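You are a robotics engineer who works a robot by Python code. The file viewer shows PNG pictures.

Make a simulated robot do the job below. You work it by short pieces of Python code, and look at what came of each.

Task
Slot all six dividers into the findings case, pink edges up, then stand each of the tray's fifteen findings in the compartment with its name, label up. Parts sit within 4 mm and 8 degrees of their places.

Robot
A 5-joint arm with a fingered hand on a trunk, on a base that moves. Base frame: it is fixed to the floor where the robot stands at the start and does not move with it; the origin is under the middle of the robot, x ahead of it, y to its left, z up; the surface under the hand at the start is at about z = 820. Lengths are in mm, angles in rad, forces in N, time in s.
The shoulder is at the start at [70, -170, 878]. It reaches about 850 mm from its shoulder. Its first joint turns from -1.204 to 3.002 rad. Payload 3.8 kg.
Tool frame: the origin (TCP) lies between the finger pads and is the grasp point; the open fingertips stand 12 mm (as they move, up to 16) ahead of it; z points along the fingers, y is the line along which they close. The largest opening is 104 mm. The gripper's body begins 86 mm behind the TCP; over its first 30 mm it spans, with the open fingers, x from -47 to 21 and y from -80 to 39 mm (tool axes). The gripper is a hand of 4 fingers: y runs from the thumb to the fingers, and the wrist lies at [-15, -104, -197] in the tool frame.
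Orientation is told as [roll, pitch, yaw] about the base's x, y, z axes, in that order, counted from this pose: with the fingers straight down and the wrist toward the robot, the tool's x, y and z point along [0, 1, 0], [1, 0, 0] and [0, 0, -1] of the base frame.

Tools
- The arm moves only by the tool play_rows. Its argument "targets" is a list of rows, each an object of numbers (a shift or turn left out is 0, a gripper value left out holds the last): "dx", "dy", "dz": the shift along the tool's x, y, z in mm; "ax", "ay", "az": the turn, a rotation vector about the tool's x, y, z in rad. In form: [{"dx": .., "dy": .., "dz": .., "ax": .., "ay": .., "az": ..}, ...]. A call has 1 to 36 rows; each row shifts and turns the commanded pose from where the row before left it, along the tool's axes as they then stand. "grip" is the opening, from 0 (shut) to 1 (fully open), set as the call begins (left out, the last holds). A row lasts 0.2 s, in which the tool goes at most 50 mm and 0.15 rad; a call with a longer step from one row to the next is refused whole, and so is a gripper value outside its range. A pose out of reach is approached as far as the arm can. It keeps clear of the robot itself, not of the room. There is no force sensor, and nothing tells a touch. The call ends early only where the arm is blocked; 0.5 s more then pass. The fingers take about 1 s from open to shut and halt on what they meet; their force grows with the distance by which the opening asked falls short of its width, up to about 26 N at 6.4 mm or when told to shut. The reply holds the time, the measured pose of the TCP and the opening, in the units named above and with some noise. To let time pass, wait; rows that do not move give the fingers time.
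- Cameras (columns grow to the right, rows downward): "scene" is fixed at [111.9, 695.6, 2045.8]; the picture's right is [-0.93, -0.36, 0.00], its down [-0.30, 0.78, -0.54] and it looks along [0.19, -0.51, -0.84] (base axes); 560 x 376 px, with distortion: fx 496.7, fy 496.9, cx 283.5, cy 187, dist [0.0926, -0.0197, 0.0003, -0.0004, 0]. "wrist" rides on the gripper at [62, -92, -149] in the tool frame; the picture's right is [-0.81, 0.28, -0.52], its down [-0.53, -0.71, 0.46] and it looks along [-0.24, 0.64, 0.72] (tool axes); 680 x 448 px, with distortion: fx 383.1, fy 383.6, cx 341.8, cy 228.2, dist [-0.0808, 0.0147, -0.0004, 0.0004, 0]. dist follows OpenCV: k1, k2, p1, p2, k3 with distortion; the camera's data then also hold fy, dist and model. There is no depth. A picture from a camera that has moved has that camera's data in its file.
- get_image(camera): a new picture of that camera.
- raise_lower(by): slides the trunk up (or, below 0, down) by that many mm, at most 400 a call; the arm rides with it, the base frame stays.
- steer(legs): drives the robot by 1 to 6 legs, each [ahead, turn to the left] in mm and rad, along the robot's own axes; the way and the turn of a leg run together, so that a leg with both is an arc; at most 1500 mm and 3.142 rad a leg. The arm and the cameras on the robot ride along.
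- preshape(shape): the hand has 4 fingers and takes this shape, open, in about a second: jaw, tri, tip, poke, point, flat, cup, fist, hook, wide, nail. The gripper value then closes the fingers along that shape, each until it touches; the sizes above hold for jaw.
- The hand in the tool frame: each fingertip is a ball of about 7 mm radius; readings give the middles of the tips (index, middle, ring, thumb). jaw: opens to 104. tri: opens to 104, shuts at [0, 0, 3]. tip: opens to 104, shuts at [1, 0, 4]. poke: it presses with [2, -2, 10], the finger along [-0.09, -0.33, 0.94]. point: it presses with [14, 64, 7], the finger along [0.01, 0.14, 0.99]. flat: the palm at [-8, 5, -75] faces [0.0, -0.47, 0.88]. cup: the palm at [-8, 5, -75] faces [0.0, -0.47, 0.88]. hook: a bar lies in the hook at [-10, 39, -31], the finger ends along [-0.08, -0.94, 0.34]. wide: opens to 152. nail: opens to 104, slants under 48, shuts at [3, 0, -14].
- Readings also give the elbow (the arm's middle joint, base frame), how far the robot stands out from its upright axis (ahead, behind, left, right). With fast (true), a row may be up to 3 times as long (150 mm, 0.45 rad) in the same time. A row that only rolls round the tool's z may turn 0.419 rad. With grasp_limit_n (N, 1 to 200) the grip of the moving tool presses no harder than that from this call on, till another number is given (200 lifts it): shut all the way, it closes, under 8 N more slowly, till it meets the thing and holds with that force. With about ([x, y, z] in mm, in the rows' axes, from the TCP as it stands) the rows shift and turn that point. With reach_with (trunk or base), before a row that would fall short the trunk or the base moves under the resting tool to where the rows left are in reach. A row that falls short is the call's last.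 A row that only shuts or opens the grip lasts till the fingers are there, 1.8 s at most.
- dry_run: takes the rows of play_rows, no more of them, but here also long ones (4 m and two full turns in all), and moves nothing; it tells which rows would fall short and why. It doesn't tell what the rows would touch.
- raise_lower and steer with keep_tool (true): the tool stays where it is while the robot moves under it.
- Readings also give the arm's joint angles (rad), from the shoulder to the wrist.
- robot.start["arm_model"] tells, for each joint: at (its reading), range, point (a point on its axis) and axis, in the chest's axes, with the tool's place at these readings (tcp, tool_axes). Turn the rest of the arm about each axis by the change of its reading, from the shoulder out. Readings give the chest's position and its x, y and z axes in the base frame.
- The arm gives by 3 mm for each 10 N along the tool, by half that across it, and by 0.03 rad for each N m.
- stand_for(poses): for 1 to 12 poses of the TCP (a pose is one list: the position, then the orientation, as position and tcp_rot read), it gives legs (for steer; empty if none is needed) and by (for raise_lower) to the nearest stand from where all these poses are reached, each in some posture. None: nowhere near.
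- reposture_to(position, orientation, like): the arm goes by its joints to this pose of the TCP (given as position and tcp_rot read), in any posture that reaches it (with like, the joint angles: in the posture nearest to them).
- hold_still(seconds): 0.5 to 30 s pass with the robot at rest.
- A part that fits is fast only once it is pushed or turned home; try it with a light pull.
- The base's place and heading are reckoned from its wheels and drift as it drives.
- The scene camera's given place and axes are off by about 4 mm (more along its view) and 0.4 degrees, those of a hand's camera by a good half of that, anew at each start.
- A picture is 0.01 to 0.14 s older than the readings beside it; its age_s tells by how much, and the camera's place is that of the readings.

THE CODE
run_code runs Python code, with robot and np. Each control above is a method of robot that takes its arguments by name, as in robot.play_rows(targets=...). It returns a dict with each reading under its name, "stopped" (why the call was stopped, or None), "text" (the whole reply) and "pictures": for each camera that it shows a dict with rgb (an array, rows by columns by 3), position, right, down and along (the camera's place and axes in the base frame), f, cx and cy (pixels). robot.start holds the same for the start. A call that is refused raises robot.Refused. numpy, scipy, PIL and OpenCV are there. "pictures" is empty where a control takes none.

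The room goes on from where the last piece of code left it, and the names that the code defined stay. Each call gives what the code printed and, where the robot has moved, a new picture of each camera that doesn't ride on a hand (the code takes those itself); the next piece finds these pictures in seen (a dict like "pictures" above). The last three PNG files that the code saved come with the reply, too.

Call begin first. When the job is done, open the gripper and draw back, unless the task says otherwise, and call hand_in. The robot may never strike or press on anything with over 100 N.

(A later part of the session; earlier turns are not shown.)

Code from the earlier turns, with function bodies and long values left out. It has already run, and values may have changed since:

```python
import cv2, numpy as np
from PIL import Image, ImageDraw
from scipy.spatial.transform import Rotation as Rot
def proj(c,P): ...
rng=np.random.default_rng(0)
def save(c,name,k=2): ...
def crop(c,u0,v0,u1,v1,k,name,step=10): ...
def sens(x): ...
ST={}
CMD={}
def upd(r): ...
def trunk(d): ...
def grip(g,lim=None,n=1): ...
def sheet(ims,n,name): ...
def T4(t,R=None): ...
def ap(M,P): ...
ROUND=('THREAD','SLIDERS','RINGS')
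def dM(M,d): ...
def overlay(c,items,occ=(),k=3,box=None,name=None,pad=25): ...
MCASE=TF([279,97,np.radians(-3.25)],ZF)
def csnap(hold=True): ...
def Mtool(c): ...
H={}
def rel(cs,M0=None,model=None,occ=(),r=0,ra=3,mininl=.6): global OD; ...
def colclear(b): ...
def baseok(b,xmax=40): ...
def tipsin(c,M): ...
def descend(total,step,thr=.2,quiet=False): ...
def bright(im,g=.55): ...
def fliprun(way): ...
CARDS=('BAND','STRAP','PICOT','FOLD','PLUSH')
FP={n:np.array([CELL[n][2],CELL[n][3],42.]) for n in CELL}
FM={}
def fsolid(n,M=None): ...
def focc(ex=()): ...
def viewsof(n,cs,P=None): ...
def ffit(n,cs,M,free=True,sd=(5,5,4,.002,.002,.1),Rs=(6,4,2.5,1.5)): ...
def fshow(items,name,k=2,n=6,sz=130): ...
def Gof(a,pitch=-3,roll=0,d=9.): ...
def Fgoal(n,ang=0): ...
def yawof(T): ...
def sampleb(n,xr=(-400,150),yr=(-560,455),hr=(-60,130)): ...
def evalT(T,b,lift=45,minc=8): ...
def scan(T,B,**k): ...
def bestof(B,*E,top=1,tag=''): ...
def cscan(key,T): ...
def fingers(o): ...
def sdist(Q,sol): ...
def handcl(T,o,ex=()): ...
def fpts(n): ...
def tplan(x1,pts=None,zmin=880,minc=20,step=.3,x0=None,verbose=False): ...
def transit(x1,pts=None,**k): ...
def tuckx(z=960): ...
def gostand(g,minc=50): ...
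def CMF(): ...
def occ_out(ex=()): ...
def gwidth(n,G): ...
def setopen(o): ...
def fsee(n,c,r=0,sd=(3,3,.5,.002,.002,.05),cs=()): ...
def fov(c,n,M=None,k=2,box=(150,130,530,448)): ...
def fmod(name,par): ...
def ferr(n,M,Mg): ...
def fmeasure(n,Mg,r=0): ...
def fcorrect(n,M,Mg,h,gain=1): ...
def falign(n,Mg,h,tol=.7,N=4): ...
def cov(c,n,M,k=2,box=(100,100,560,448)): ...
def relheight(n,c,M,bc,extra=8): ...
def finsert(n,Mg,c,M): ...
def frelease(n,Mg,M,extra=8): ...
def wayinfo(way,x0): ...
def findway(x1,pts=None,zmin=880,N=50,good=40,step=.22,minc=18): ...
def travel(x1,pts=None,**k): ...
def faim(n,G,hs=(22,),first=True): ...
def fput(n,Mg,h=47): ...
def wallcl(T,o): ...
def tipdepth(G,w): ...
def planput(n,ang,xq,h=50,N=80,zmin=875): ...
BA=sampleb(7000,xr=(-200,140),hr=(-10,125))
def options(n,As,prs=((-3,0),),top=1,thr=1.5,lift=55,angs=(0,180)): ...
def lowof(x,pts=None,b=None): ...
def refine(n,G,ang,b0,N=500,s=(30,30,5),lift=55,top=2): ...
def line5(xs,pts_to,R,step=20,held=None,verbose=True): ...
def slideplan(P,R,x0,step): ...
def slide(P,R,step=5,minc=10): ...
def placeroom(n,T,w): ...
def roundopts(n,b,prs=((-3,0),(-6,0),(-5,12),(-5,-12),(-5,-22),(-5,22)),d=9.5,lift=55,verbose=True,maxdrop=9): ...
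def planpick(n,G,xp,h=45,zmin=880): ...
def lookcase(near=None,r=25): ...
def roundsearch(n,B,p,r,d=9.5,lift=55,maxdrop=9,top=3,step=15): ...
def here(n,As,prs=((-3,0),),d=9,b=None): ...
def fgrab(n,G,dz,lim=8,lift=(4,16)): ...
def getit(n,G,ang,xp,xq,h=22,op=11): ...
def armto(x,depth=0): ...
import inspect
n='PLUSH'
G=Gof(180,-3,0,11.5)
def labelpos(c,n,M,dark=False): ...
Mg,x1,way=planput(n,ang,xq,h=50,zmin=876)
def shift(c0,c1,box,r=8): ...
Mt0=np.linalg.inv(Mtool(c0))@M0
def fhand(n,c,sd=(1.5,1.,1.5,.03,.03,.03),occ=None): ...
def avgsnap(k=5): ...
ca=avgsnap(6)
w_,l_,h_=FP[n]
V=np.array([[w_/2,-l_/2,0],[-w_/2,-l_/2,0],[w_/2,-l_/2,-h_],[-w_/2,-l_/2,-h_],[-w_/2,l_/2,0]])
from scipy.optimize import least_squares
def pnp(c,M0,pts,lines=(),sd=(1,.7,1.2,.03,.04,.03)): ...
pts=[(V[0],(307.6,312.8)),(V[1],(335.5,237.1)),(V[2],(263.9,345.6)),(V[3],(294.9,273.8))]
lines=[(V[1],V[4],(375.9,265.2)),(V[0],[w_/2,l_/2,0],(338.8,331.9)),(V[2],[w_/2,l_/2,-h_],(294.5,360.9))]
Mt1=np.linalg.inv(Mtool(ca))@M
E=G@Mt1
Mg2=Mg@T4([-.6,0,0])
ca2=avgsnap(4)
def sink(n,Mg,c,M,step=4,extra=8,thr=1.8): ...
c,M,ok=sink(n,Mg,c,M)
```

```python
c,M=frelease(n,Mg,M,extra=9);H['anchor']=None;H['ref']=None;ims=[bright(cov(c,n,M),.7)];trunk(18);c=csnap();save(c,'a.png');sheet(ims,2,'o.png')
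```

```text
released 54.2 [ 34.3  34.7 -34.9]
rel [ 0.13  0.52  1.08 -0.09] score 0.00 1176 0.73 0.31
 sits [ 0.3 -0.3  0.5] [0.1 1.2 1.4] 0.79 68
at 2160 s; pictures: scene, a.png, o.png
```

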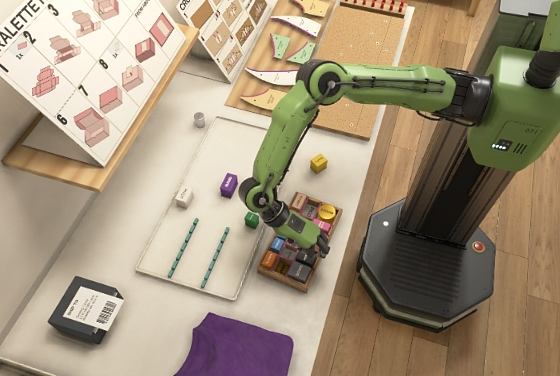

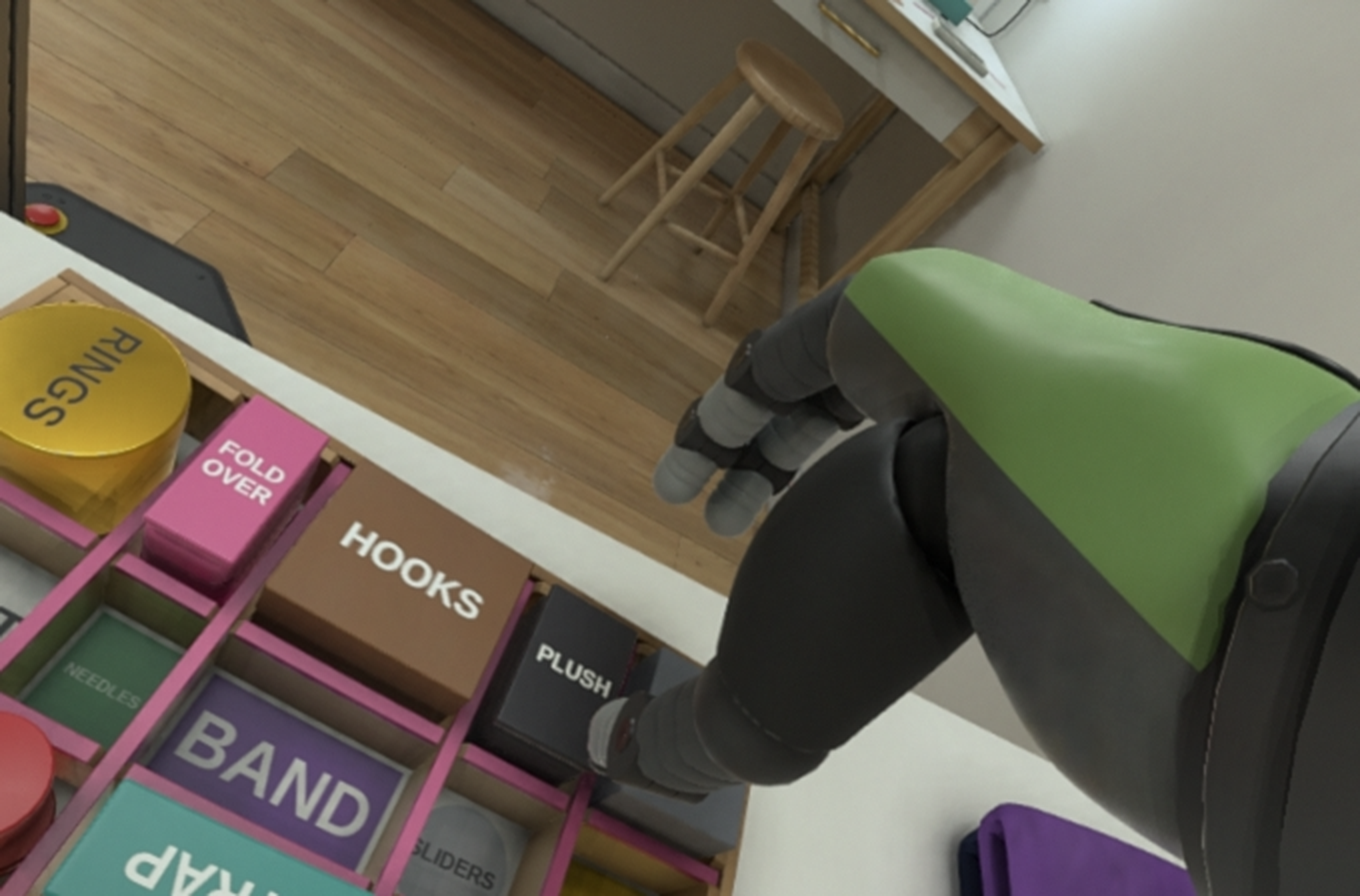

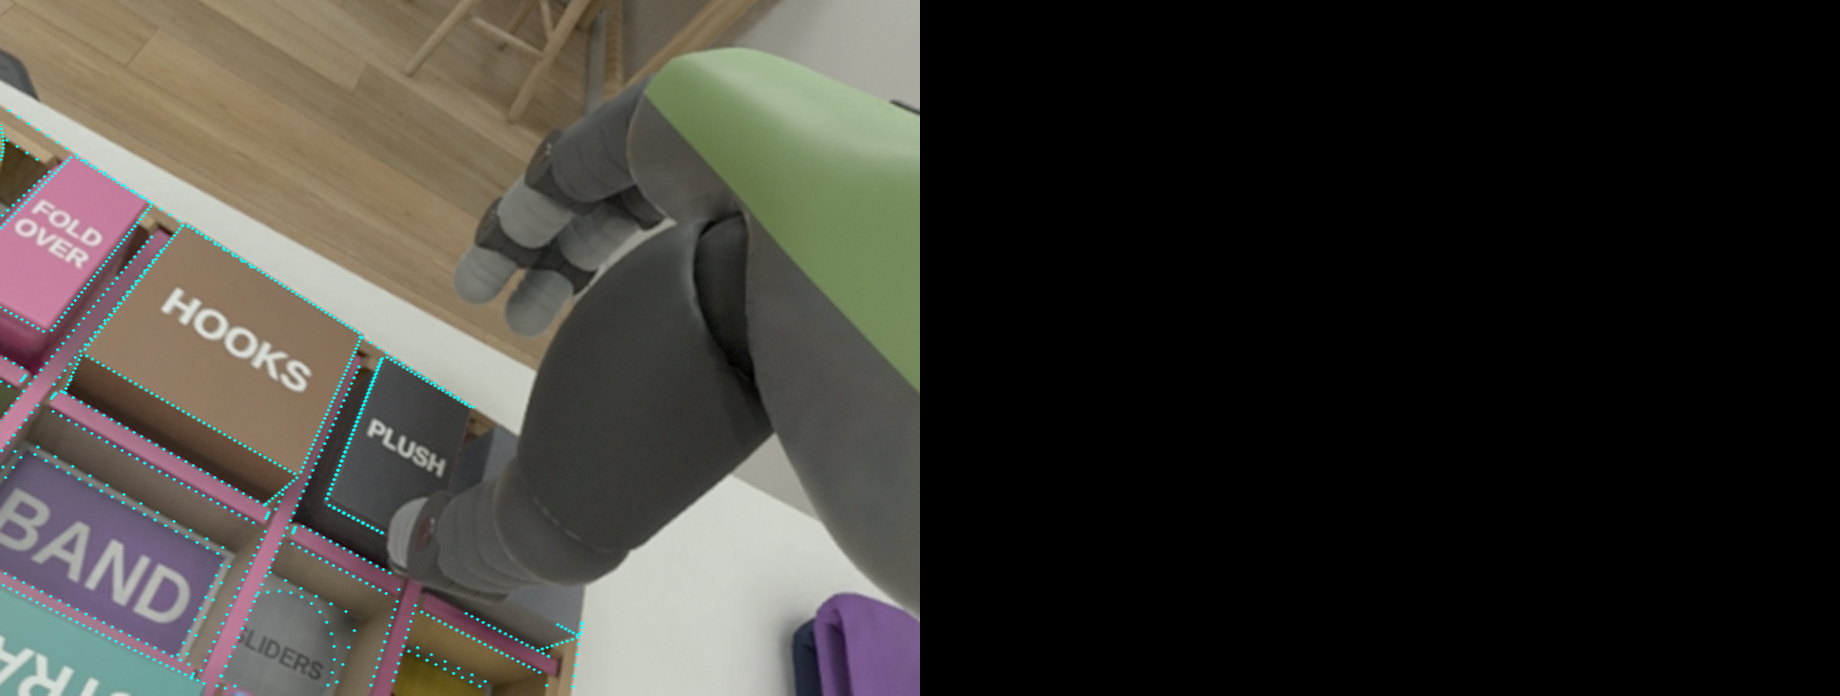

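```python
import time
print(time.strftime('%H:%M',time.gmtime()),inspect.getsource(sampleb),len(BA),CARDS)
for m in ('BAND','PICOT','SNAPS','NEEDLES'):
    o=here(m,(90,270),((-3,0),(-3,-10),(-3,10),(-8,0)),d=11)
t0=time.time();oP=options('PICOT',(90,),((-3,-10),(-3,-18),(-3,10),(-10,0)),lift=40,angs=(0,180),thr=1.2);print(time.time()-t0)
```

```text
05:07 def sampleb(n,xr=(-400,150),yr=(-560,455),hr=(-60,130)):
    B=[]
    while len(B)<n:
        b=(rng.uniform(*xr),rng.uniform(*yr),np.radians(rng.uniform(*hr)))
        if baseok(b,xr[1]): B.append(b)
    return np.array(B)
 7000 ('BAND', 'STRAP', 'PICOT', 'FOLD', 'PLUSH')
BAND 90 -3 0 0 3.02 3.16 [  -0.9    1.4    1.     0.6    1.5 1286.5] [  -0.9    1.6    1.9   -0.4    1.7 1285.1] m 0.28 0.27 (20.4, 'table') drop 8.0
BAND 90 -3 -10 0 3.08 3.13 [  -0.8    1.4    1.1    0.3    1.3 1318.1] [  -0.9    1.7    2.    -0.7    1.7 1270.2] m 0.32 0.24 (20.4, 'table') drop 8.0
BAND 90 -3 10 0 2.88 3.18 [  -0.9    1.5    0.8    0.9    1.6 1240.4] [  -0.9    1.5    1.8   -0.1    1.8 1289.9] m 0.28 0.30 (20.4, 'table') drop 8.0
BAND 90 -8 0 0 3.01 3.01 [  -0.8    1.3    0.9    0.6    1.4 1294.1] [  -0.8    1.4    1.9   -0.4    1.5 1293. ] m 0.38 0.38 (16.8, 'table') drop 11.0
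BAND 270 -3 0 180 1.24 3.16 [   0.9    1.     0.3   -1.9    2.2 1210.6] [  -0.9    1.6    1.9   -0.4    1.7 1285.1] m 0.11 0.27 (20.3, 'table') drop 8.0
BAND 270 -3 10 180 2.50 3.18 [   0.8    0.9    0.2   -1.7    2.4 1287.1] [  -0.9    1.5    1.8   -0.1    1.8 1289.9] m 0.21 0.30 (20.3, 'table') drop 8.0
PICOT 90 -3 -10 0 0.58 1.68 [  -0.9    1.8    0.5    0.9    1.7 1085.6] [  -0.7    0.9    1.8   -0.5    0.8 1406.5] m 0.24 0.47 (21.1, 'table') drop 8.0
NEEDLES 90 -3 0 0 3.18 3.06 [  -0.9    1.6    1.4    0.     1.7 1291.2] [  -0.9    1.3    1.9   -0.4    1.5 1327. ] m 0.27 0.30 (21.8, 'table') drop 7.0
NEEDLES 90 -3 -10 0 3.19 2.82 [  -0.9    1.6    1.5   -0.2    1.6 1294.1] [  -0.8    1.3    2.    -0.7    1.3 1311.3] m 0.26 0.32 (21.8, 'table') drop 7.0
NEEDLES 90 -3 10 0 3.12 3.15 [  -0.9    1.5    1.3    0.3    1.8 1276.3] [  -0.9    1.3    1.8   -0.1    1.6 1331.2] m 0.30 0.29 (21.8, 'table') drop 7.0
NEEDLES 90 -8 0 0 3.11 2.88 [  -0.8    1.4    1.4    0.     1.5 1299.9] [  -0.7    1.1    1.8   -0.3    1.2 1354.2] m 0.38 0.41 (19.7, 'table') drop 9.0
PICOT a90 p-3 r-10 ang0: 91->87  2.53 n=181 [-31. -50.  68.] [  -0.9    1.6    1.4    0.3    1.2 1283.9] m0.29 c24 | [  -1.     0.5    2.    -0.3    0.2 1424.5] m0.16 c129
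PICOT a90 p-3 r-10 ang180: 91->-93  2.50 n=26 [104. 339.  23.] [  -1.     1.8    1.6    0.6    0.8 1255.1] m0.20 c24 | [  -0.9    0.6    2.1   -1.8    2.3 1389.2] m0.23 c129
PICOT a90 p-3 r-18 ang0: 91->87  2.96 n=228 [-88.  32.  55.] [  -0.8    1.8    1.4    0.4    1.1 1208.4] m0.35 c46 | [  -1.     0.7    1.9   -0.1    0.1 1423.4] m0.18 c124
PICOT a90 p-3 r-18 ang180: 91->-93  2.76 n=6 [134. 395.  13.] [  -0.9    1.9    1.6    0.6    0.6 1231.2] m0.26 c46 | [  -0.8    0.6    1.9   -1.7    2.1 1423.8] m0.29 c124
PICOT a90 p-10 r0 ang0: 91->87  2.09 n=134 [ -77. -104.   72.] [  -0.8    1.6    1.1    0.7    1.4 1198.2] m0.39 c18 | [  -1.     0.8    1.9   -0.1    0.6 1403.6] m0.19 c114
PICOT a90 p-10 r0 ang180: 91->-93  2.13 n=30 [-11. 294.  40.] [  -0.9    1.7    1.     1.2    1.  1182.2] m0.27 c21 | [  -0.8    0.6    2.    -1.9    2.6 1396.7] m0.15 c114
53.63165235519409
at 2160 s; pictures: none, as the robot has not moved
```

```python
n='BAND';s,G,ang,xp,xq=here(n,(90,),((-3,0),),d=11)[0];w=gwidth(n,G)
x1,way=planpick(n,G,xp,zmin=882);setopen(w+11);fliprun(way);trunk(x1[5]-CMD['zc']);c,dz,ims=faim(n,G,hs=(24,));print(dz,handcl(FM[n]@G,w+12,[n]));sheet(ims,2,'w.png')
```

```text
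BAND 90 -3 0 0 3.02 3.16 [  -0.9    1.4    1.     0.6    1.5 1286.5] [  -0.9    1.6    1.9   -0.4    1.7 1285.1] m 0.28 0.27 (20.4, 'table') drop 8.0
[  -0.87    1.43    0.96    0.57    1.47 1331.57] 83
 way: clear 70 tilt 7 len 0.7 n=4
[([315, 154, 922], 169), ([391, 134, 921], 126), ([465, 88, 921], 89), ([530, 13, 919], 77)]
 open 68.9 gap 68.8 [[8.8, 40.9, 4.4], [-8.0, 41.2, 3.9], [-0.3, -42.3, 3.0]]
 see BAND [-0.3  0.1 -0.4 -0.2] 0.77 150 [0.114 0.163 0.004]
 see BAND [ 0.2 -0.1 -0.4 -0.3] 0.71 132 [0.118 0.182 0.004]
 aim [  0.9  -0.4 -24.9] [[-9.6, 41.2, 15.3], [7.2, 41.5, 15.8], [-0.4, -41.9, 12.1]]
24.93215865201296 (19.7, 'table')
at 2174 s; pictures: scene, w.png
```

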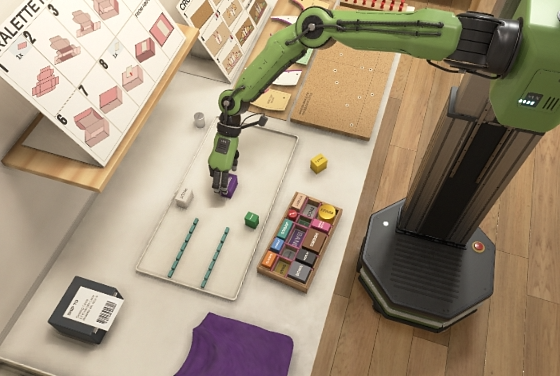

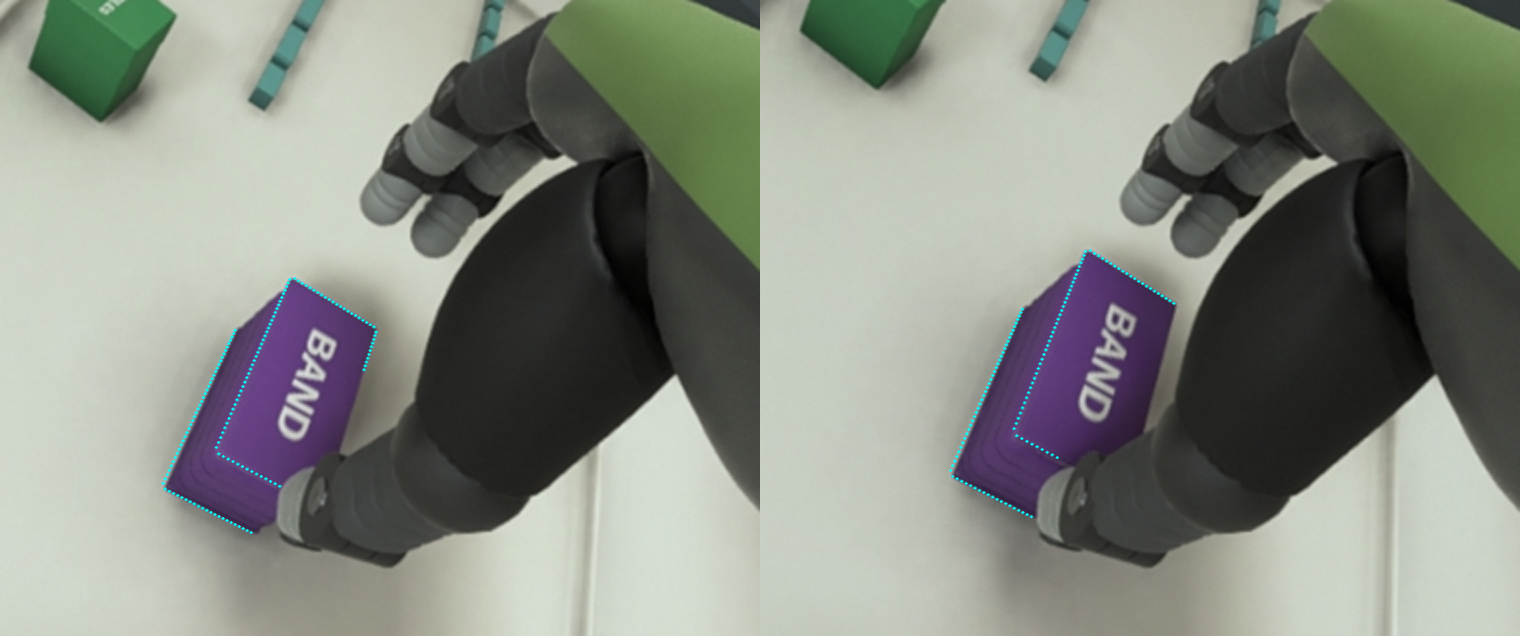

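```python
def lbox(c,M,r=15):
    uv=proj(c,ap(M,[0,0,0]))[0];return (int(uv[0]-r-8),int(uv[1]-r-3),int(uv[0]+r-8),int(uv[1]+r-3))
def fgrab(n,G,dz,lim=None,lift=(4,16)):
    w=gwidth(n,G);sq=10.5 if n in ROUND else 13 if n in CARDS else 9.5;lim=lim or (13 if n in CARDS else 10);H['anchor']=None;H['ref']=None
    trunk(-(dz-8));ok=descend(8,4,thr=.6,quiet=True);c=csnap();H['Mt']=np.linalg.inv(Mtool(c))@FM[n];M=fhand(n,c,sd=(1,1,.5,.002,.002,.02),occ=focc([n]));ims=[fov(c,n,M)]
    grip((w-sq)/104,lim=lim,n=5);upd(robot.hold_still(seconds=1.));c=csnap();M=fhand(n,c,sd=(1,1,.7,.015,.015,.02),occ=focc([n]));H['ref']=(c,lbox(c,M))
    for d in lift:
        trunk(d);upd(robot.hold_still(seconds=.6));c=csnap();M=fhand(n,c,sd=(.7,.7,.7,.012,.012,.015),occ=focc([n]))
    sh,q=shift(H['ref'][0],c,H['ref'][1]);ims.append(fov(c,n,M));E=G@H['Mt'];ok=E[2,3]>-2.5 and H['inl']>.5 and ST['opening']>w-sq+.3 and np.abs(sh).max()<2.6
    if ok: H['from']=FM.pop(n);H['ref']=(c,H['ref'][1]);H['Mt0']=H['Mt'].copy()
    return ok,ims
ok,ims=fgrab(n,G,dz+.3);print(ok);sheet(ims,2,'w.png')
if ok: Mg,x1,way=planput(n,ang,xq,h=50,zmin=876)
```

```text
in hand [0.3 0.2 0.6] [-0.2 -0.1  0. ] 92 0.68 open 69.0 tips [[-9.1, 40.7, -10.3], [7.7, 41.0, -9.8], [-0.0, -42.5, -13.5]] 
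  in hand [0.5 1.1 0.8] [-0.2 -1.7  0.2] 86 1.0 open 52.1 tips [[-8.6, 33.3, -10.5], [7.9, 32.7, -10.1], [-0.2, -35.1, -12.8]] 
  in hand [0.4 1.1 0.8] [-0.2 -1.7  0.3] 86 1.0 open 52.1 tips [[-8.6, 33.2, -10.5], [7.9, 32.6, -10.2], [-0.2, -35.2, -12.8]] (array([0., 0.]), 0.999)
  in hand [0.6 1.2 0.8] [ 0.2 -1.7  1.2] 84 1.0 open 52.3 tips [[-9.6, 31.4, -10.6], [8.3, 32.3, -10.4], [-0.5, -35.1, -13.0]] (array([0.25, 0.25]), 0.993)
True
[  -0.88    1.6     1.87   -0.38    1.74 1335.67]
 way: clear 72 tilt 3 len 0.9 n=5
[([488, 45, 934], 107), ([442, 70, 930], 153), ([392, 87, 930], 197), ([341, 95, 935], 202), ([290, 95, 946], 212)]
at 2183 s; pictures: scene, w.png
```

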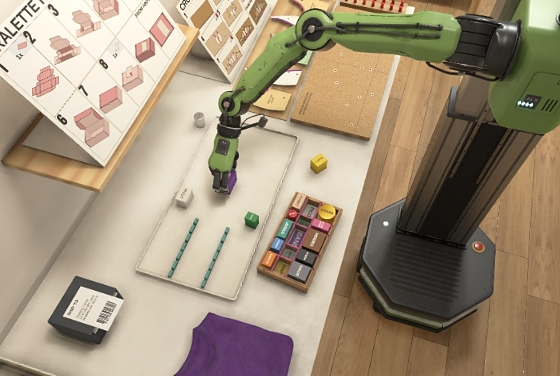

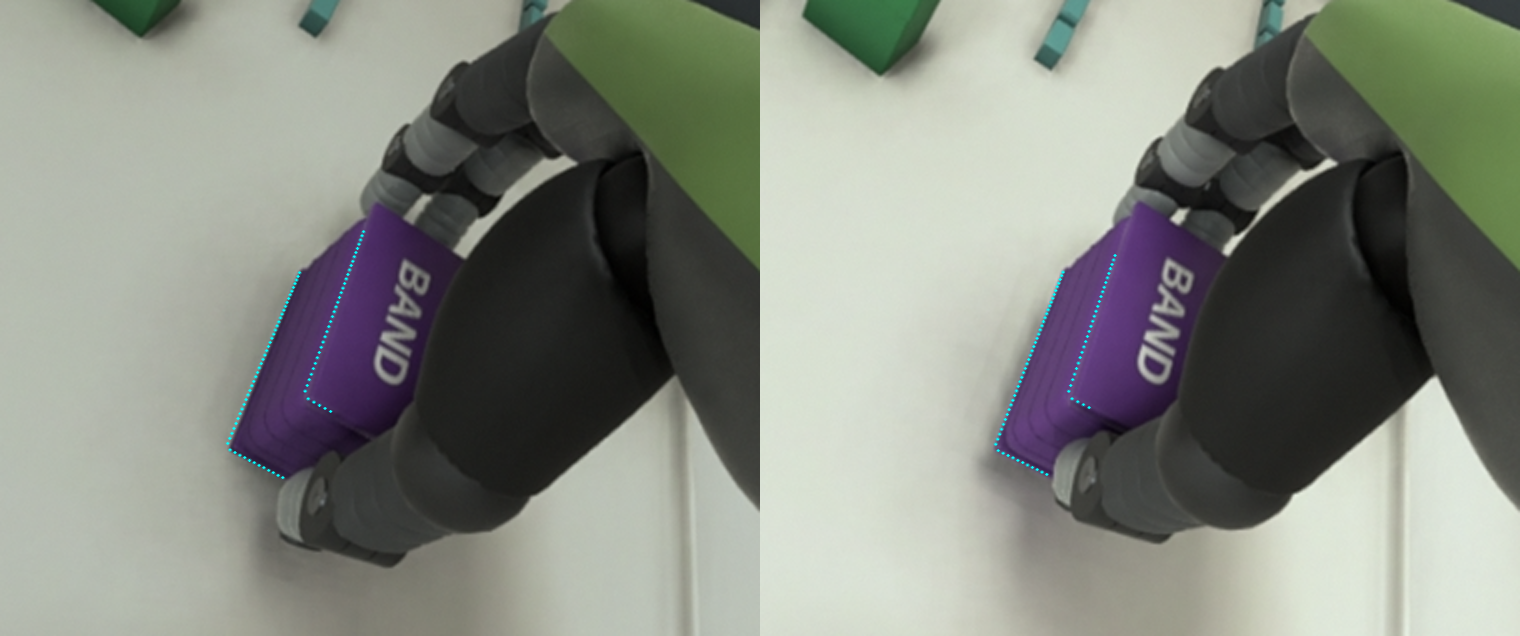

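```python
ca=avgsnap(4);M=Mtool(ca)@H['Mt'];w_,l_,h_=FP[n]
V=np.array([[w_/2,-l_/2,0],[w_/2,l_/2,0],[w_/2,-l_/2,-h_],[w_/2,l_/2,-h_],[-w_/2,l_/2,0],[-w_/2,-l_/2,0]]);
V=V*[-1,1,1] if proj(ca,ap(M,V[0]))[0,0]>proj(ca,ap(M,V[5]))[0,0] else V
uv=proj(ca,ap(M,V));print(V,uv.round(1))
im=bright(crop(ca,255,220,395,380,6,None),.6).copy()
for u,v in uv: cv2.circle(im,(int((u-255+.5)*6),int((v-220+.5)*6)),3,(0,255,0),-1)
Image.fromarray(im).save('a.png')
```

```text
[[-15.65 -28.65   0.  ]
 [-15.65  28.65   0.  ]
 [-15.65 -28.65 -40.7 ]
 [-15.65  28.65 -40.7 ]
 [ 15.65  28.65   0.  ]
 [ 15.65 -28.65   0.  ]] [[303.  327.6]
 [336.7 229. ]
 [266.5 353.8]
 [301.7 264. ]
 [386.  259. ]
 [365.2 359.5]]
at 2184 s; pictures: scene, a.png
```

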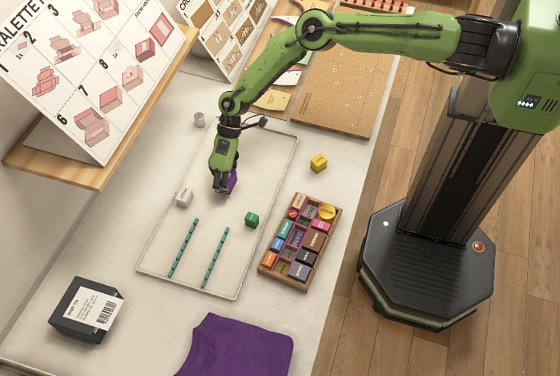

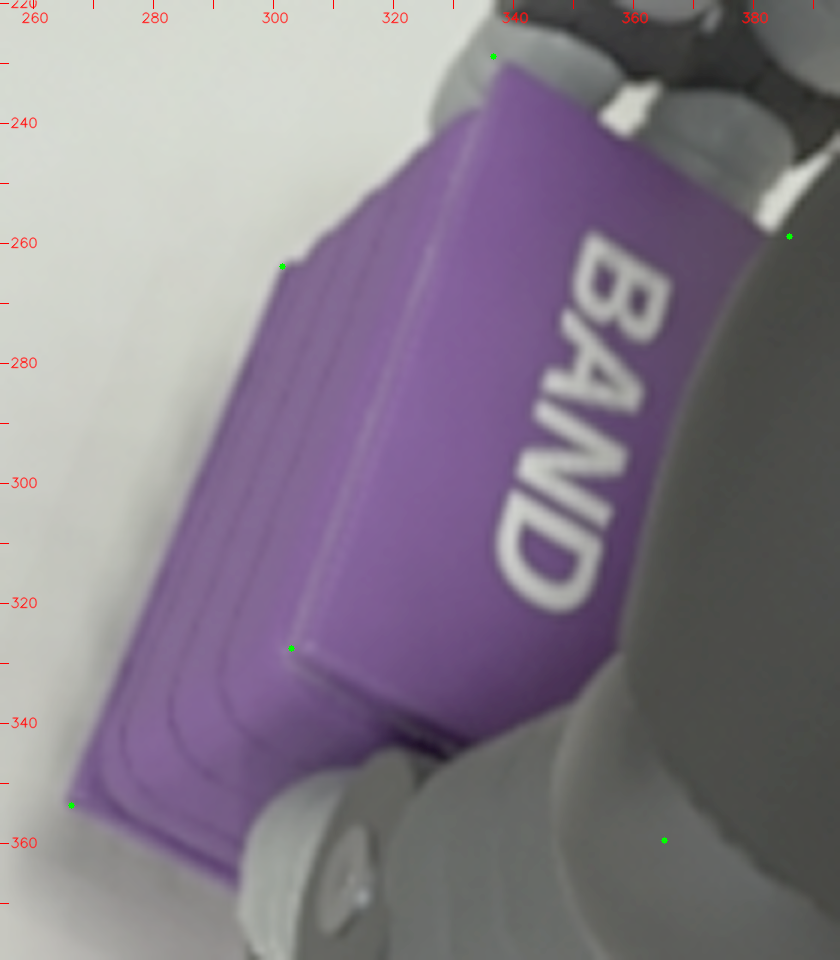

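```python
pts=[(V[0],(305.3,327.8)),(V[1],(339,229.5)),(V[2],(266,353.8)),(V[3],(301.7,264))]
lines=[(V[1],V[4],(382,258.2)),(V[2],V[2]*[-1,1,1],(294,368.5))]
M=pnp(ca,Mtool(ca)@np.linalg.inv(G),pts,lines,sd=(1,1,.8,.03,.03,.03));Mt1=np.linalg.inv(Mtool(ca))@M;E=G@Mt1;print(E[:3,3].round(1),np.degrees(Rot.from_matrix(E[:3,:3]).as_rotvec()).round(1),tipsin(ca,M)[[0,1,3]])
H['anchor']=Mt1;H['Mt']=Mt1;H['ref']=(ca,H['ref'][1])
def tozoom(n,Mg,h=30,box=(235,215,395,395),g=.6):
    c,M,ok=falign(n,Mg,47,tol=.7);print(ok)
    if ok:
        bc,rv=ferr(n,M,Mg);trunk(h-bc[2]);c,M,bc,rv=fmeasure(n,Mg)
    ca2=avgsnap(3);sheet([bright(crop(ca2,*box,5,None),g),overlay(c,[(M,fmod(n,FP[n])),(MCASE,CMF())],occ=occ_out([n])+[fsolid(n,M)],k=5,box=box)],2,'o.png');return c,M,ok
fliprun(way);trunk(x1[5]-CMD['zc']);c,M,ok=tozoom(n,Mg)
```

```text
[-0.2  0.1 -0.2  0.4 -0.3 -0.1 -0.1  0.2  0.3  0.3]
[1.5 0.9 1. ] [-0.2 -0.   0.7] [[-10.4  31.6 -10.8]
 [  7.4  32.8 -10.1]
 [ -1.5 -33.7 -13.2]]
  in hand [1.5 0.9 1. ] [-0.3  0.   0.7] 84 0.4 open 51.5 tips [[-10.4, 31.6, -10.8], [7.3, 33.0, -10.0], [-0.7, -34.9, -14.0]] (array([-3.,  3.]), 0.986)
rel [-0.9  -0.36  0.74 -0.04] score 0.82 1150 0.63 0.43
  => bottom [ 0.3 -0.2 50.1] rot [-0.6  1.7 -0.3] hand [-0.04  0.12  0.18]
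True
  in hand [1.5 0.9 1. ] [-0.2 -0.   0.7] 84 0.42 open 51.4 tips [[-10.4, 31.6, -10.8], [7.3, 33.0, -10.1], [-0.7, -34.9, -14.0]] (array([-3.25,  3.  ]), 0.985)
rel [ 0.67 -0.03  0.73  0.06] score 0.00 1081 0.61 0.42
  => bottom [-0.3 -0.2 29.7] rot [-0.6  1.6 -0.4] hand [-0.05 -0.05  0.23]
at 2194 s; pictures: scene, o.png
```

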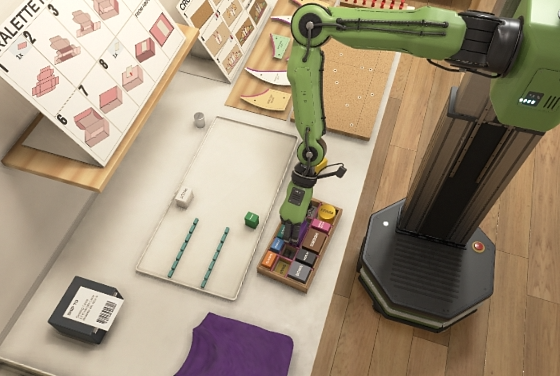

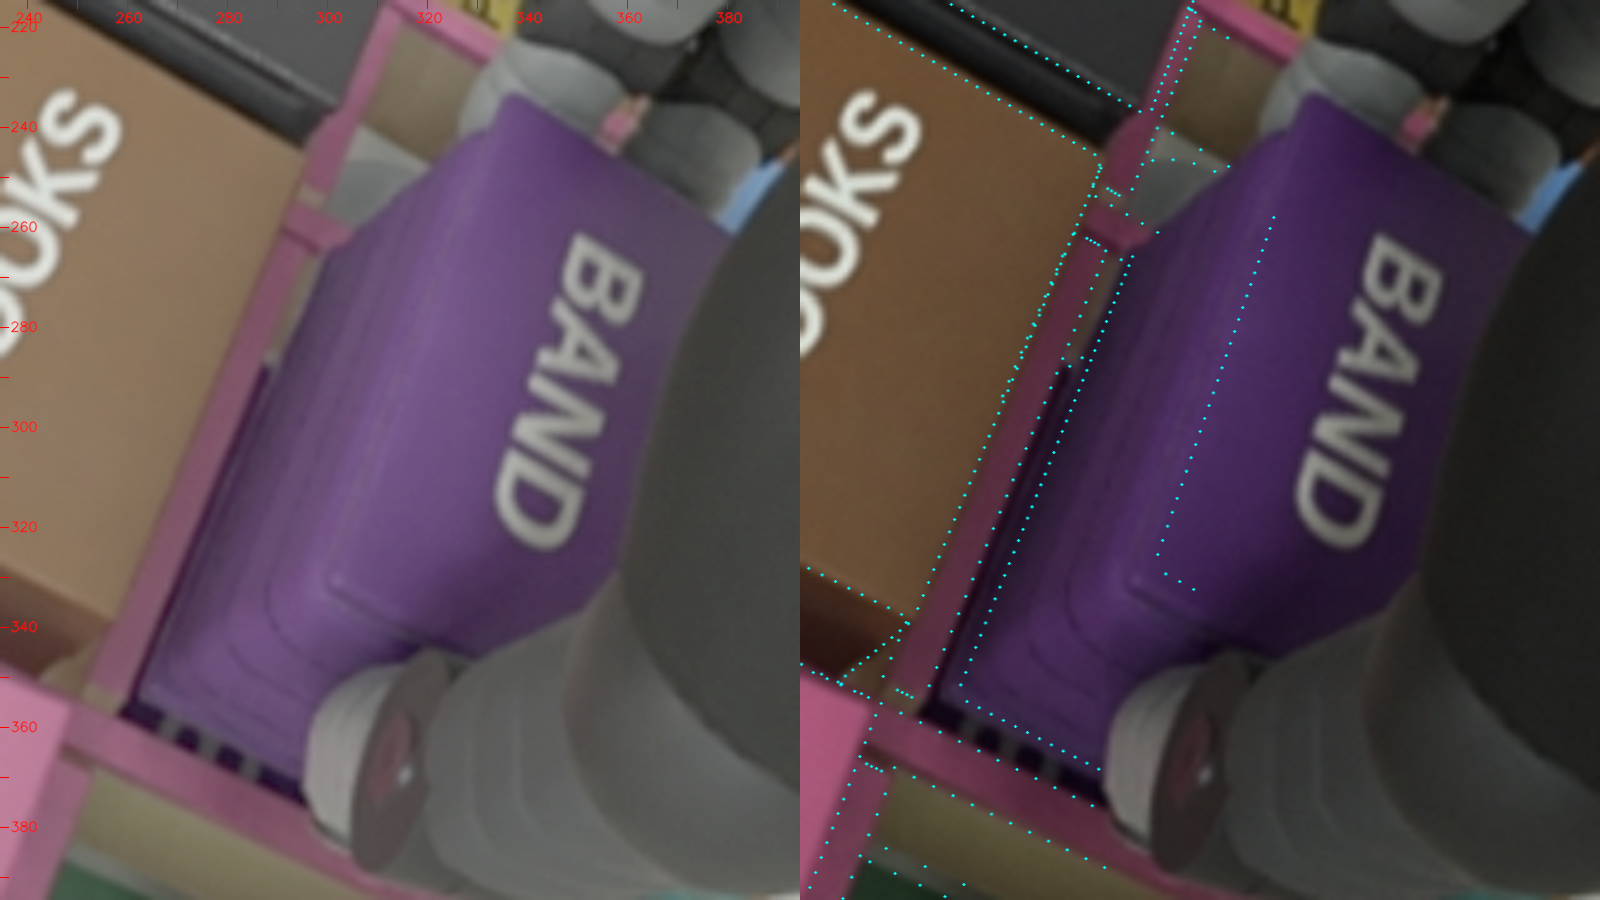

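```python
pts=[(V[0],(301.5,330.5)),(V[1],(336.5,232.9)),(V[2],(262.1,353.9)),(V[3],(299.5,264.5))]
lines=[(V[1],V[4],(379.5,260.9)),(V[2],V[2]*[-1,1,1],(295.1,371.5))]
M=pnp(c,Mtool(c)@Mt1,pts,lines,sd=(1,.7,2,.03,.03,.03));Mt2=np.linalg.inv(Mtool(c))@M;E=G@Mt2;print(E[:3,3].round(1),np.degrees(Rot.from_matrix(E[:3,:3]).as_rotvec()).round(1),tipsin(c,M)[[0,1,3]]);print(ferr(n,M,Mg))
```

```text
[-0.1  0.   0.3 -0.5  0.1  0.1 -0.2  0.4 -0.   0.3]
[ 1.4  0.5 -1.7] [0.5 0.9 0.4] [[-10.4  31.9  -8.8]
 [  7.3  33.3  -7.7]
 [ -0.3 -34.7 -10.9]]
(array([-1.16 , -0.104, 26.992]), array([ 0.208,  2.56 , -0.625]))
at 2194 s; pictures: none, as the robot has not moved
```

```python
H['anchor']=Mt2;H['Mt']=Mt2;H['ref']=(c,H['ref'][1])
c,M,ok=sink(n,Mg,c,M);print(ok);sheet([bright(cov(c,n,M),.7)],2,'o.png')
```

```text
release height 6.0
  in hand [ 1.4  0.6 -1.7] [0.6 0.9 0.4] 87 0.69 open 51.4 tips [[-10.3, 31.8, -8.8], [7.4, 33.2, -7.7], [-0.3, -34.7, -10.8]] (array([0., 0.]), 0.999)
rel [-0.56 -0.15  1.13  0.07] score 0.00 1073 0.61 0.39
  => bottom [-0.3 -0.  23.3] rot [ 0.2  2.6 -0.6] hand [-0.05 -0.05  0.23]
  in hand [ 1.6  0.5 -1.7] [0.5 0.8 0.4] 79 0.71 open 51.4 tips [[-10.5, 31.9, -8.8], [7.2, 33.3, -7.7], [-0.5, -34.7, -10.9]] (array([0., 0.]), 0.999)
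rel [-0.06  0.09  0.87 -0.05] score 0.00 1055 0.6 0.41
  => bottom [-0.6 -0.5 19. ] rot [ 0.2  2.5 -0.6] hand [-0.05 -0.05  0.23]
  in hand [ 1.4  0.5 -1.7] [0.5 0.9 0.4] 32 0.91 open 51.4 tips [[-10.3, 31.9, -8.7], [7.4, 33.3, -7.7], [-0.3, -34.6, -10.8]] (array([0., 0.]), 0.999)
rel [-0.11 -0.05  1.6   0.  ] score 0.00 1033 0.63 0.43
  => bottom [-0.6  0.2 10.9] rot [ 0.3  2.5 -0.6] hand [-0.05 -0.05  0.23]
  in hand [ 1.4  0.5 -1.7] [0.5 0.9 0.4] 32 0.91 open 51.4 tips [[-10.3, 31.9, -8.7], [7.4, 33.3, -7.7], [-0.3, -34.6, -10.8]] (array([0., 0.]), 0.999)
rel [ 0.46 -0.19  0.36  0.01] score 0.00 1018 0.61 0.39
  => bottom [-0.2  0.1  6.2] rot [ 0.2  2.5 -0.6] hand [-0.05 -0.05  0.23]
True
at 2199 s; pictures: scene, o.png
```

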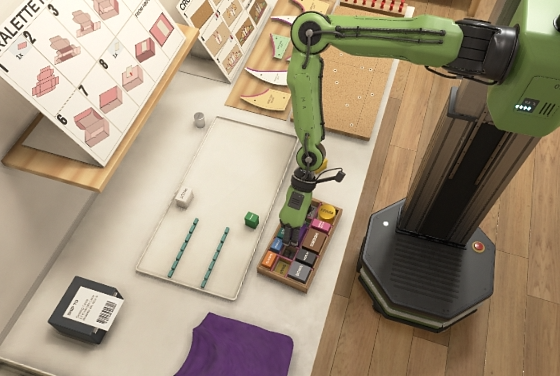

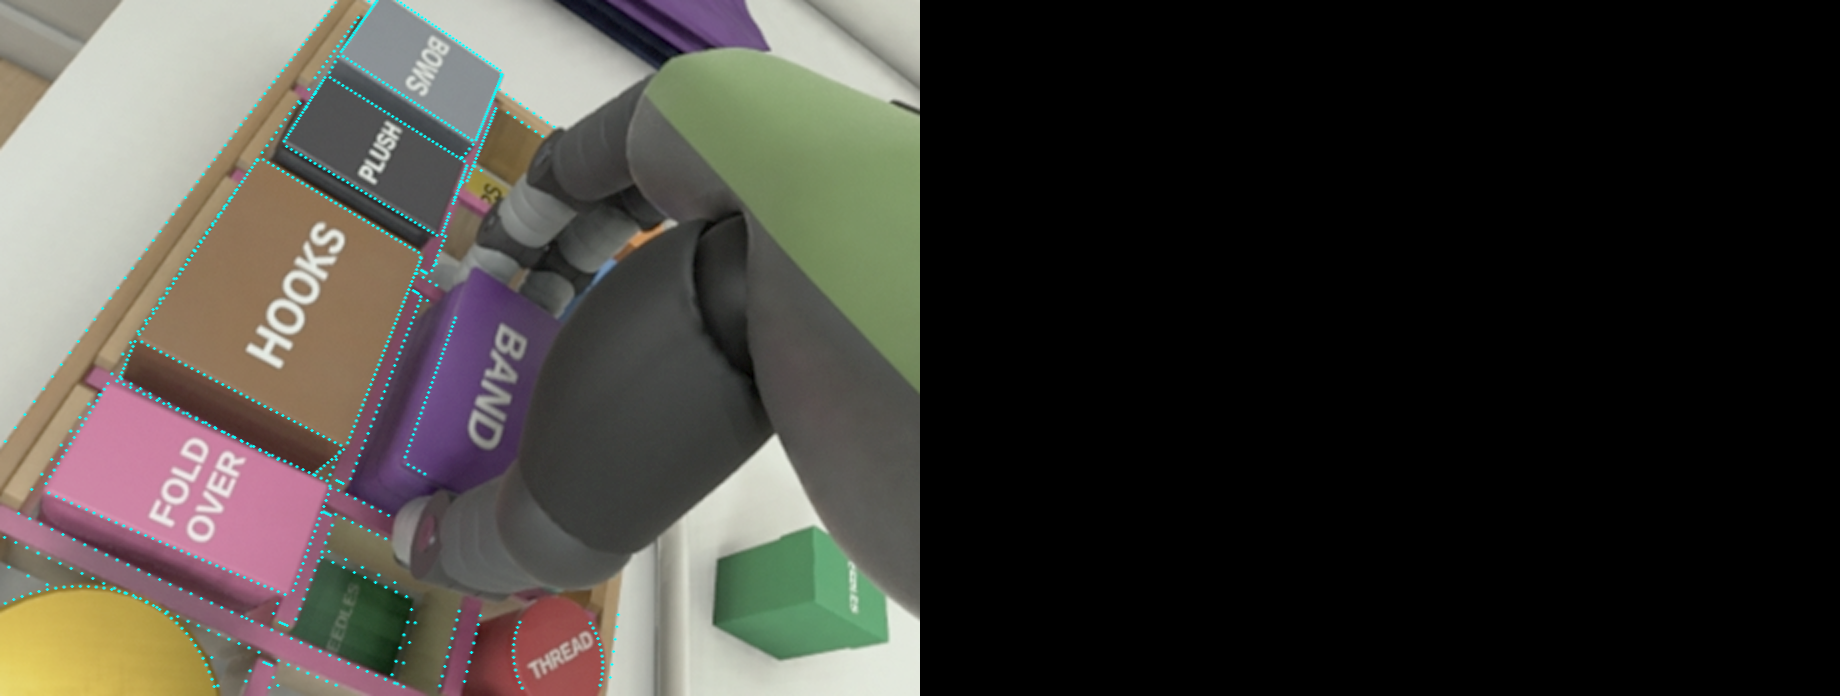

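```python
c,M=frelease(n,Mg,M,extra=9);H['anchor']=None;H['ref']=None;ims=[bright(cov(c,n,M),.7)];trunk(18);sheet(ims,2,'o.png')
n='PICOT';G=Gof(90,-3,-15,11.5);print(tipdepth(G,47.3),placeroom(n,Fgoal(n,0)@G,47.3))
for r in (-12,-15,-18):
    G=Gof(90,-3,r,11.5);print(r,tipdepth(G,47.3),placeroom(n,Fgoal(n,0)@G,47.3));g,xp,xq=refine(n,G,0,(-70,0,60),N=300,s=(40,60,8),lift=40)
```

```text
released 64.3 [ 38.6  39.1 -41. ]
rel [-0.54  0.02  1.04  0.06] score 0.00 1115 0.63 0.41
 sits [ 0.4 -0.4  0.4] [ 0.8 -0.1 -0.4] 0.93 80
[12.6  8.  12.2] 8.0
-12 [12.1  8.5 12.2] 8.0
PICOT 2.78 n=138 [-40. -72.  67.] [  -0.84    1.65    1.43    0.25    1.2  1257.82] m0.31 c31 [1.  2.  3.7] | [  -0.95    0.52    2.06   -0.38    0.13 1405.88] m0.20 c126 [ 1.3 13.1  5.7]
PICOT 2.75 n=138 [-60. -54.  66.] [  -0.84    1.68    1.37    0.33    1.22 1242.11] m0.31 c31 [1.1 2.5 3.8] | [  -0.96    0.61    2.03   -0.33    0.2  1405.84] m0.19 c126 [1.1 9.9 5.3]
-15 [12.6  8.  12.2] 8.0
PICOT 3.00 n=119 [-96. -17.  62.] [  -0.82    1.73    1.29    0.43    1.19 1212.57] m0.33 c39 [1.3 3.2 4.1] | [  -0.94    0.68    1.91   -0.2     0.19 1423.07] m0.21 c124 [0.9 8.3 4.6]
PICOT 2.97 n=119 [-102.    5.   59.] [  -0.81    1.77    1.27    0.47    1.19 1198.56] m0.34 c39 [1.3 3.6 4.2] | [  -0.96    0.74    1.91   -0.17    0.21 1416.98] m0.19 c124 [0.8 6.7 4.5]
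-18 [13.   7.6 12.2] 8.0
PICOT 3.02 n=95 [-98.   5.  56.] [  -0.79    1.83    1.36    0.38    1.18 1182.24] m0.37 c48 [1.3 3.2 4.1] | [  -0.95    0.72    1.98   -0.24    0.13 1402.89] m0.20 c122 [1.  7.1 4.8]
PICOT 2.98 n=95 [-93.  -6.  57.] [  -0.79    1.82    1.39    0.35    1.19 1186.54] m0.37 c48 [1.3 3.  4.1] | [  -0.95    0.7     2.01   -0.28    0.11 1399.11] m0.21 c122 [1.1 7.7 5. ]
at 2204 s; pictures: scene, o.png
```

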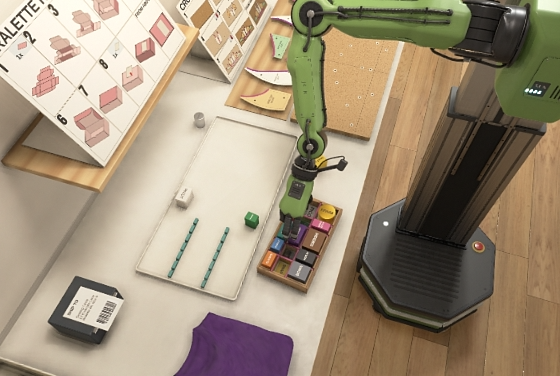

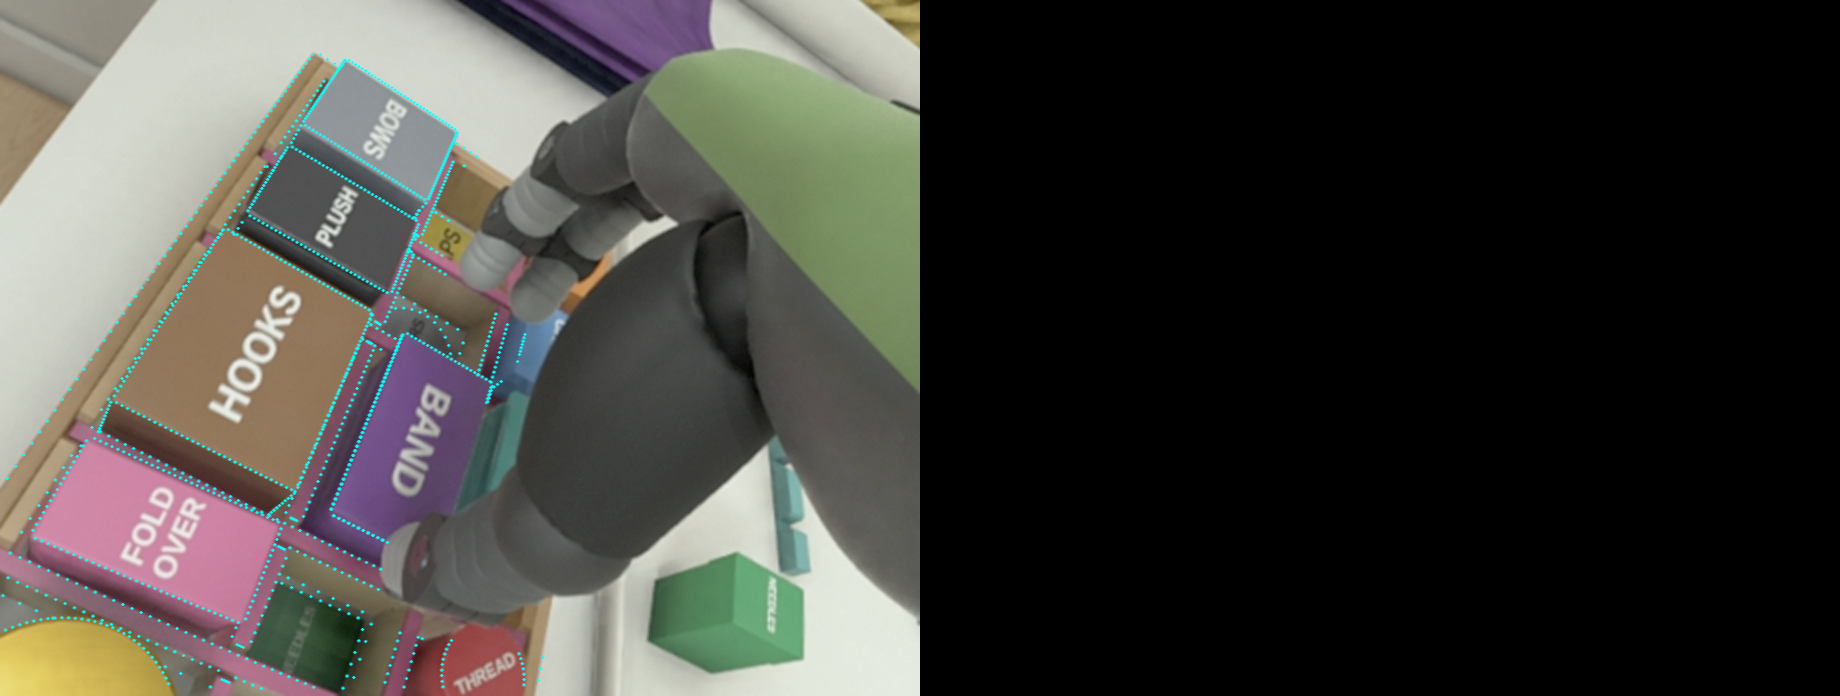

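```python
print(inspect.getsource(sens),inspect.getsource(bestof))
n='PICOT';res=[]
for p,r in ((-3,-15),(-6,-15),(0,-15),(-3,-12)):
    G=Gof(90,p,r,11.5)
    B=[np.array([rng.uniform(-220,20),rng.uniform(-260,160),np.radians(rng.uniform(40,90))]) for i in range(1500)];B=[b for b in B if baseok(b,150) and colclear(b)>35]
    E1=scan(FM[n]@G,B,lift=40);idx=[i for i,e in enumerate(E1) if e is not None and e[3]>25 and e[2]>.15];B2=[B[i] for i in idx];E2=scan(Fgoal(n,0)@G,B2,lift=55)
    o=[(min(E1[i][0],e[0])-.08*e[5][1],B[i],E1[i],e) for i,e in zip(idx,E2) if e is not None and e[2]>.15];o.sort(key=lambda t:-t[0])
    for s,b,e1,e2 in o[:2]: print(p,r,'%.2f'%s,np.round([b[0],b[1],np.degrees(b[2])]),e1[1].round(2),'m%.2f c%.0f'%e1[2:4],np.round(e1[5],1),'|',e2[1].round(2),'m%.2f'%e2[2],np.round(e2[5],1))
    if o: res.append((p,r,o[0]))
```

```text
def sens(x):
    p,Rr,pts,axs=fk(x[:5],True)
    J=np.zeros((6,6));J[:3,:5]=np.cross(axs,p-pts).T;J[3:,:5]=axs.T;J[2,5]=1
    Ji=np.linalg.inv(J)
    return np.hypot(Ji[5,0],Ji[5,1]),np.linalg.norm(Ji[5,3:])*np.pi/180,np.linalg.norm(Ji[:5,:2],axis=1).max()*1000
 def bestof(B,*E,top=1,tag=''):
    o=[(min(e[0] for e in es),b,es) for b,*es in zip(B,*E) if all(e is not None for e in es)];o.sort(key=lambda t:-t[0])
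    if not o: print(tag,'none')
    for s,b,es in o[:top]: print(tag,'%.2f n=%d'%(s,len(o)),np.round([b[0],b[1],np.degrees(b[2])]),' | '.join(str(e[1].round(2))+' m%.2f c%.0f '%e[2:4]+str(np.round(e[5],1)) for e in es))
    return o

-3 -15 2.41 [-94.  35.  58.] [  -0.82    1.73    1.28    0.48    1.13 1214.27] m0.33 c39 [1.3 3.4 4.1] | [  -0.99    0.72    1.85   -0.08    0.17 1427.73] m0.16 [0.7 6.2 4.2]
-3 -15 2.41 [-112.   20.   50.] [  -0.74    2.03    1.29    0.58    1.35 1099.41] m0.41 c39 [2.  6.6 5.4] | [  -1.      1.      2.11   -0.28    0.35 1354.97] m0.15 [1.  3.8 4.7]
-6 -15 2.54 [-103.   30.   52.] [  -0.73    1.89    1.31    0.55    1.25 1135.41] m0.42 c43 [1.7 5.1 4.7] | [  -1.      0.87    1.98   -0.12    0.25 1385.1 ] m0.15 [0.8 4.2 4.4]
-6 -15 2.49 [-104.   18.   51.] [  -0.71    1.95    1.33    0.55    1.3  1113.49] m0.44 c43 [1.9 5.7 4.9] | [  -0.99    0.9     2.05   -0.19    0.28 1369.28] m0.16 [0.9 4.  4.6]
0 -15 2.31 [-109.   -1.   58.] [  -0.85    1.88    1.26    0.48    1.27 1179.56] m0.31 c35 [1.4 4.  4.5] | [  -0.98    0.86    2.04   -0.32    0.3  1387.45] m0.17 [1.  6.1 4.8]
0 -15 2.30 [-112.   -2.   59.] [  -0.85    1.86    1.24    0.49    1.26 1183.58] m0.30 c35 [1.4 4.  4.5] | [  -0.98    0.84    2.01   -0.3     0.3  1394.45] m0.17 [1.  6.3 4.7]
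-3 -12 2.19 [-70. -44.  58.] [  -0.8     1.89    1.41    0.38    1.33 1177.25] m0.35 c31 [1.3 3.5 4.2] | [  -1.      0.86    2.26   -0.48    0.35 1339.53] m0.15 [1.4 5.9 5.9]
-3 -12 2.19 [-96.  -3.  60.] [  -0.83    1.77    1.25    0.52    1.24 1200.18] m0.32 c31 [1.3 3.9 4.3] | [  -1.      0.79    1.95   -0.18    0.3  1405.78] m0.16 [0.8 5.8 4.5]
at 2204 s; pictures: none, as the robot has not moved
```

```python
n='PICOT';G=Gof(90,-3,-15,12);ang=0
g=(-103,10,56);b=np.array([g[0],g[1],np.radians(g[2])]);e1=evalT(FM[n]@G,b,lift=40);e2=evalT(Fgoal(n,0)@G,b,lift=55);print(e1,e2,colclear(b));xp,xq=e1[1],e2[1]
gostand(g,50)
```

```text
(np.float64(2.938520190869386), array([  -0.795,    1.853,    1.298,    0.487,    1.236, 1170.733]), np.float64(0.3566836562691593), np.float64(39.27015880532777), np.float64(197.1319627358842), (np.float64(1.4564116348751888), np.float64(4.0878824318182945), np.float64(4.412510348762106))) (np.float64(2.9030100859182713), array([  -0.986,    0.822,    1.996,   -0.219,    0.251, 1392.328]), np.float64(0.16622025806634055), np.float64(123.48505584913505), np.float64(126.35889179713428), (np.float64(0.9079049037580356), np.float64(5.438848209665265), np.float64(4.6169007140308675))) 190.59208880202533
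[[0.0, -0.15], [339.43, 0.0], [0.0, -0.52]] [201. 135.]
tcp [350.275  82.739 961.   ] rpy [ 0.2 -0.2 94.3] open 64.3 base [-102.    10.1   55.1] q [  -0.993    1.63     2.054   -0.127    1.127 1395.6  ] t 2214.3
at 2214 s; pictures: scene
```

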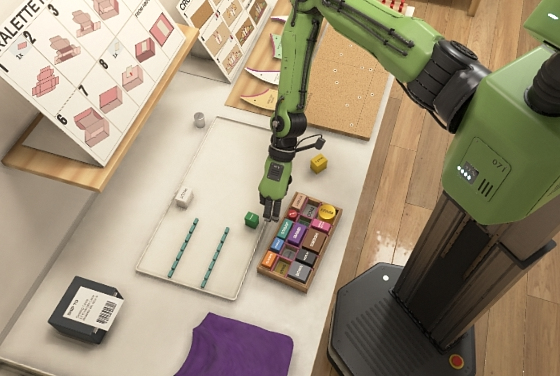

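```python
c=lookcase(near=xq);save(c,'a.png')
s,G,ang,xp,xq=here(n,(90,),((-3,-15),),d=12)[0];w=gwidth(n,G)
x1,way=planpick(n,G,xp,h=36,zmin=882)
```

```text
way: clear 193 tilt 3 len 0.1 n=1
rel [ 1.89 -1.34  0.86 -0.3 ] score 0.85 2049 0.67 0.41
tcp [332.512 108.719 920.7  ] rpy [-0.1 -3.  94.4] open 64.3 base [-104.     8.9   55.4] q [  -0.949    1.62     2.14    -0.194    1.131 1337.1  ] t 2216.9
PICOT 90 -3 -15 0 2.62 2.89 [  -0.8    1.9    1.3    0.5    1.3 1163. ] [  -1.     0.8    2.    -0.2    0.3 1386.5] m 0.36 0.16 (20.1, 'table') drop 9.0
[  -0.79    1.87    1.3     0.49    1.25 1199.02] 42
 way: clear 42 tilt 15 len 1.3 n=7
[([354, 120, 930], 196), ([375, 130, 947], 182), ([395, 140, 970], 145), ([414, 150, 999], 112), ([429, 160, 954], 82), ([532, 144, 918], 50), ([629, 94, 895], 42)]
at 2217 s; pictures: scene, a.png
```

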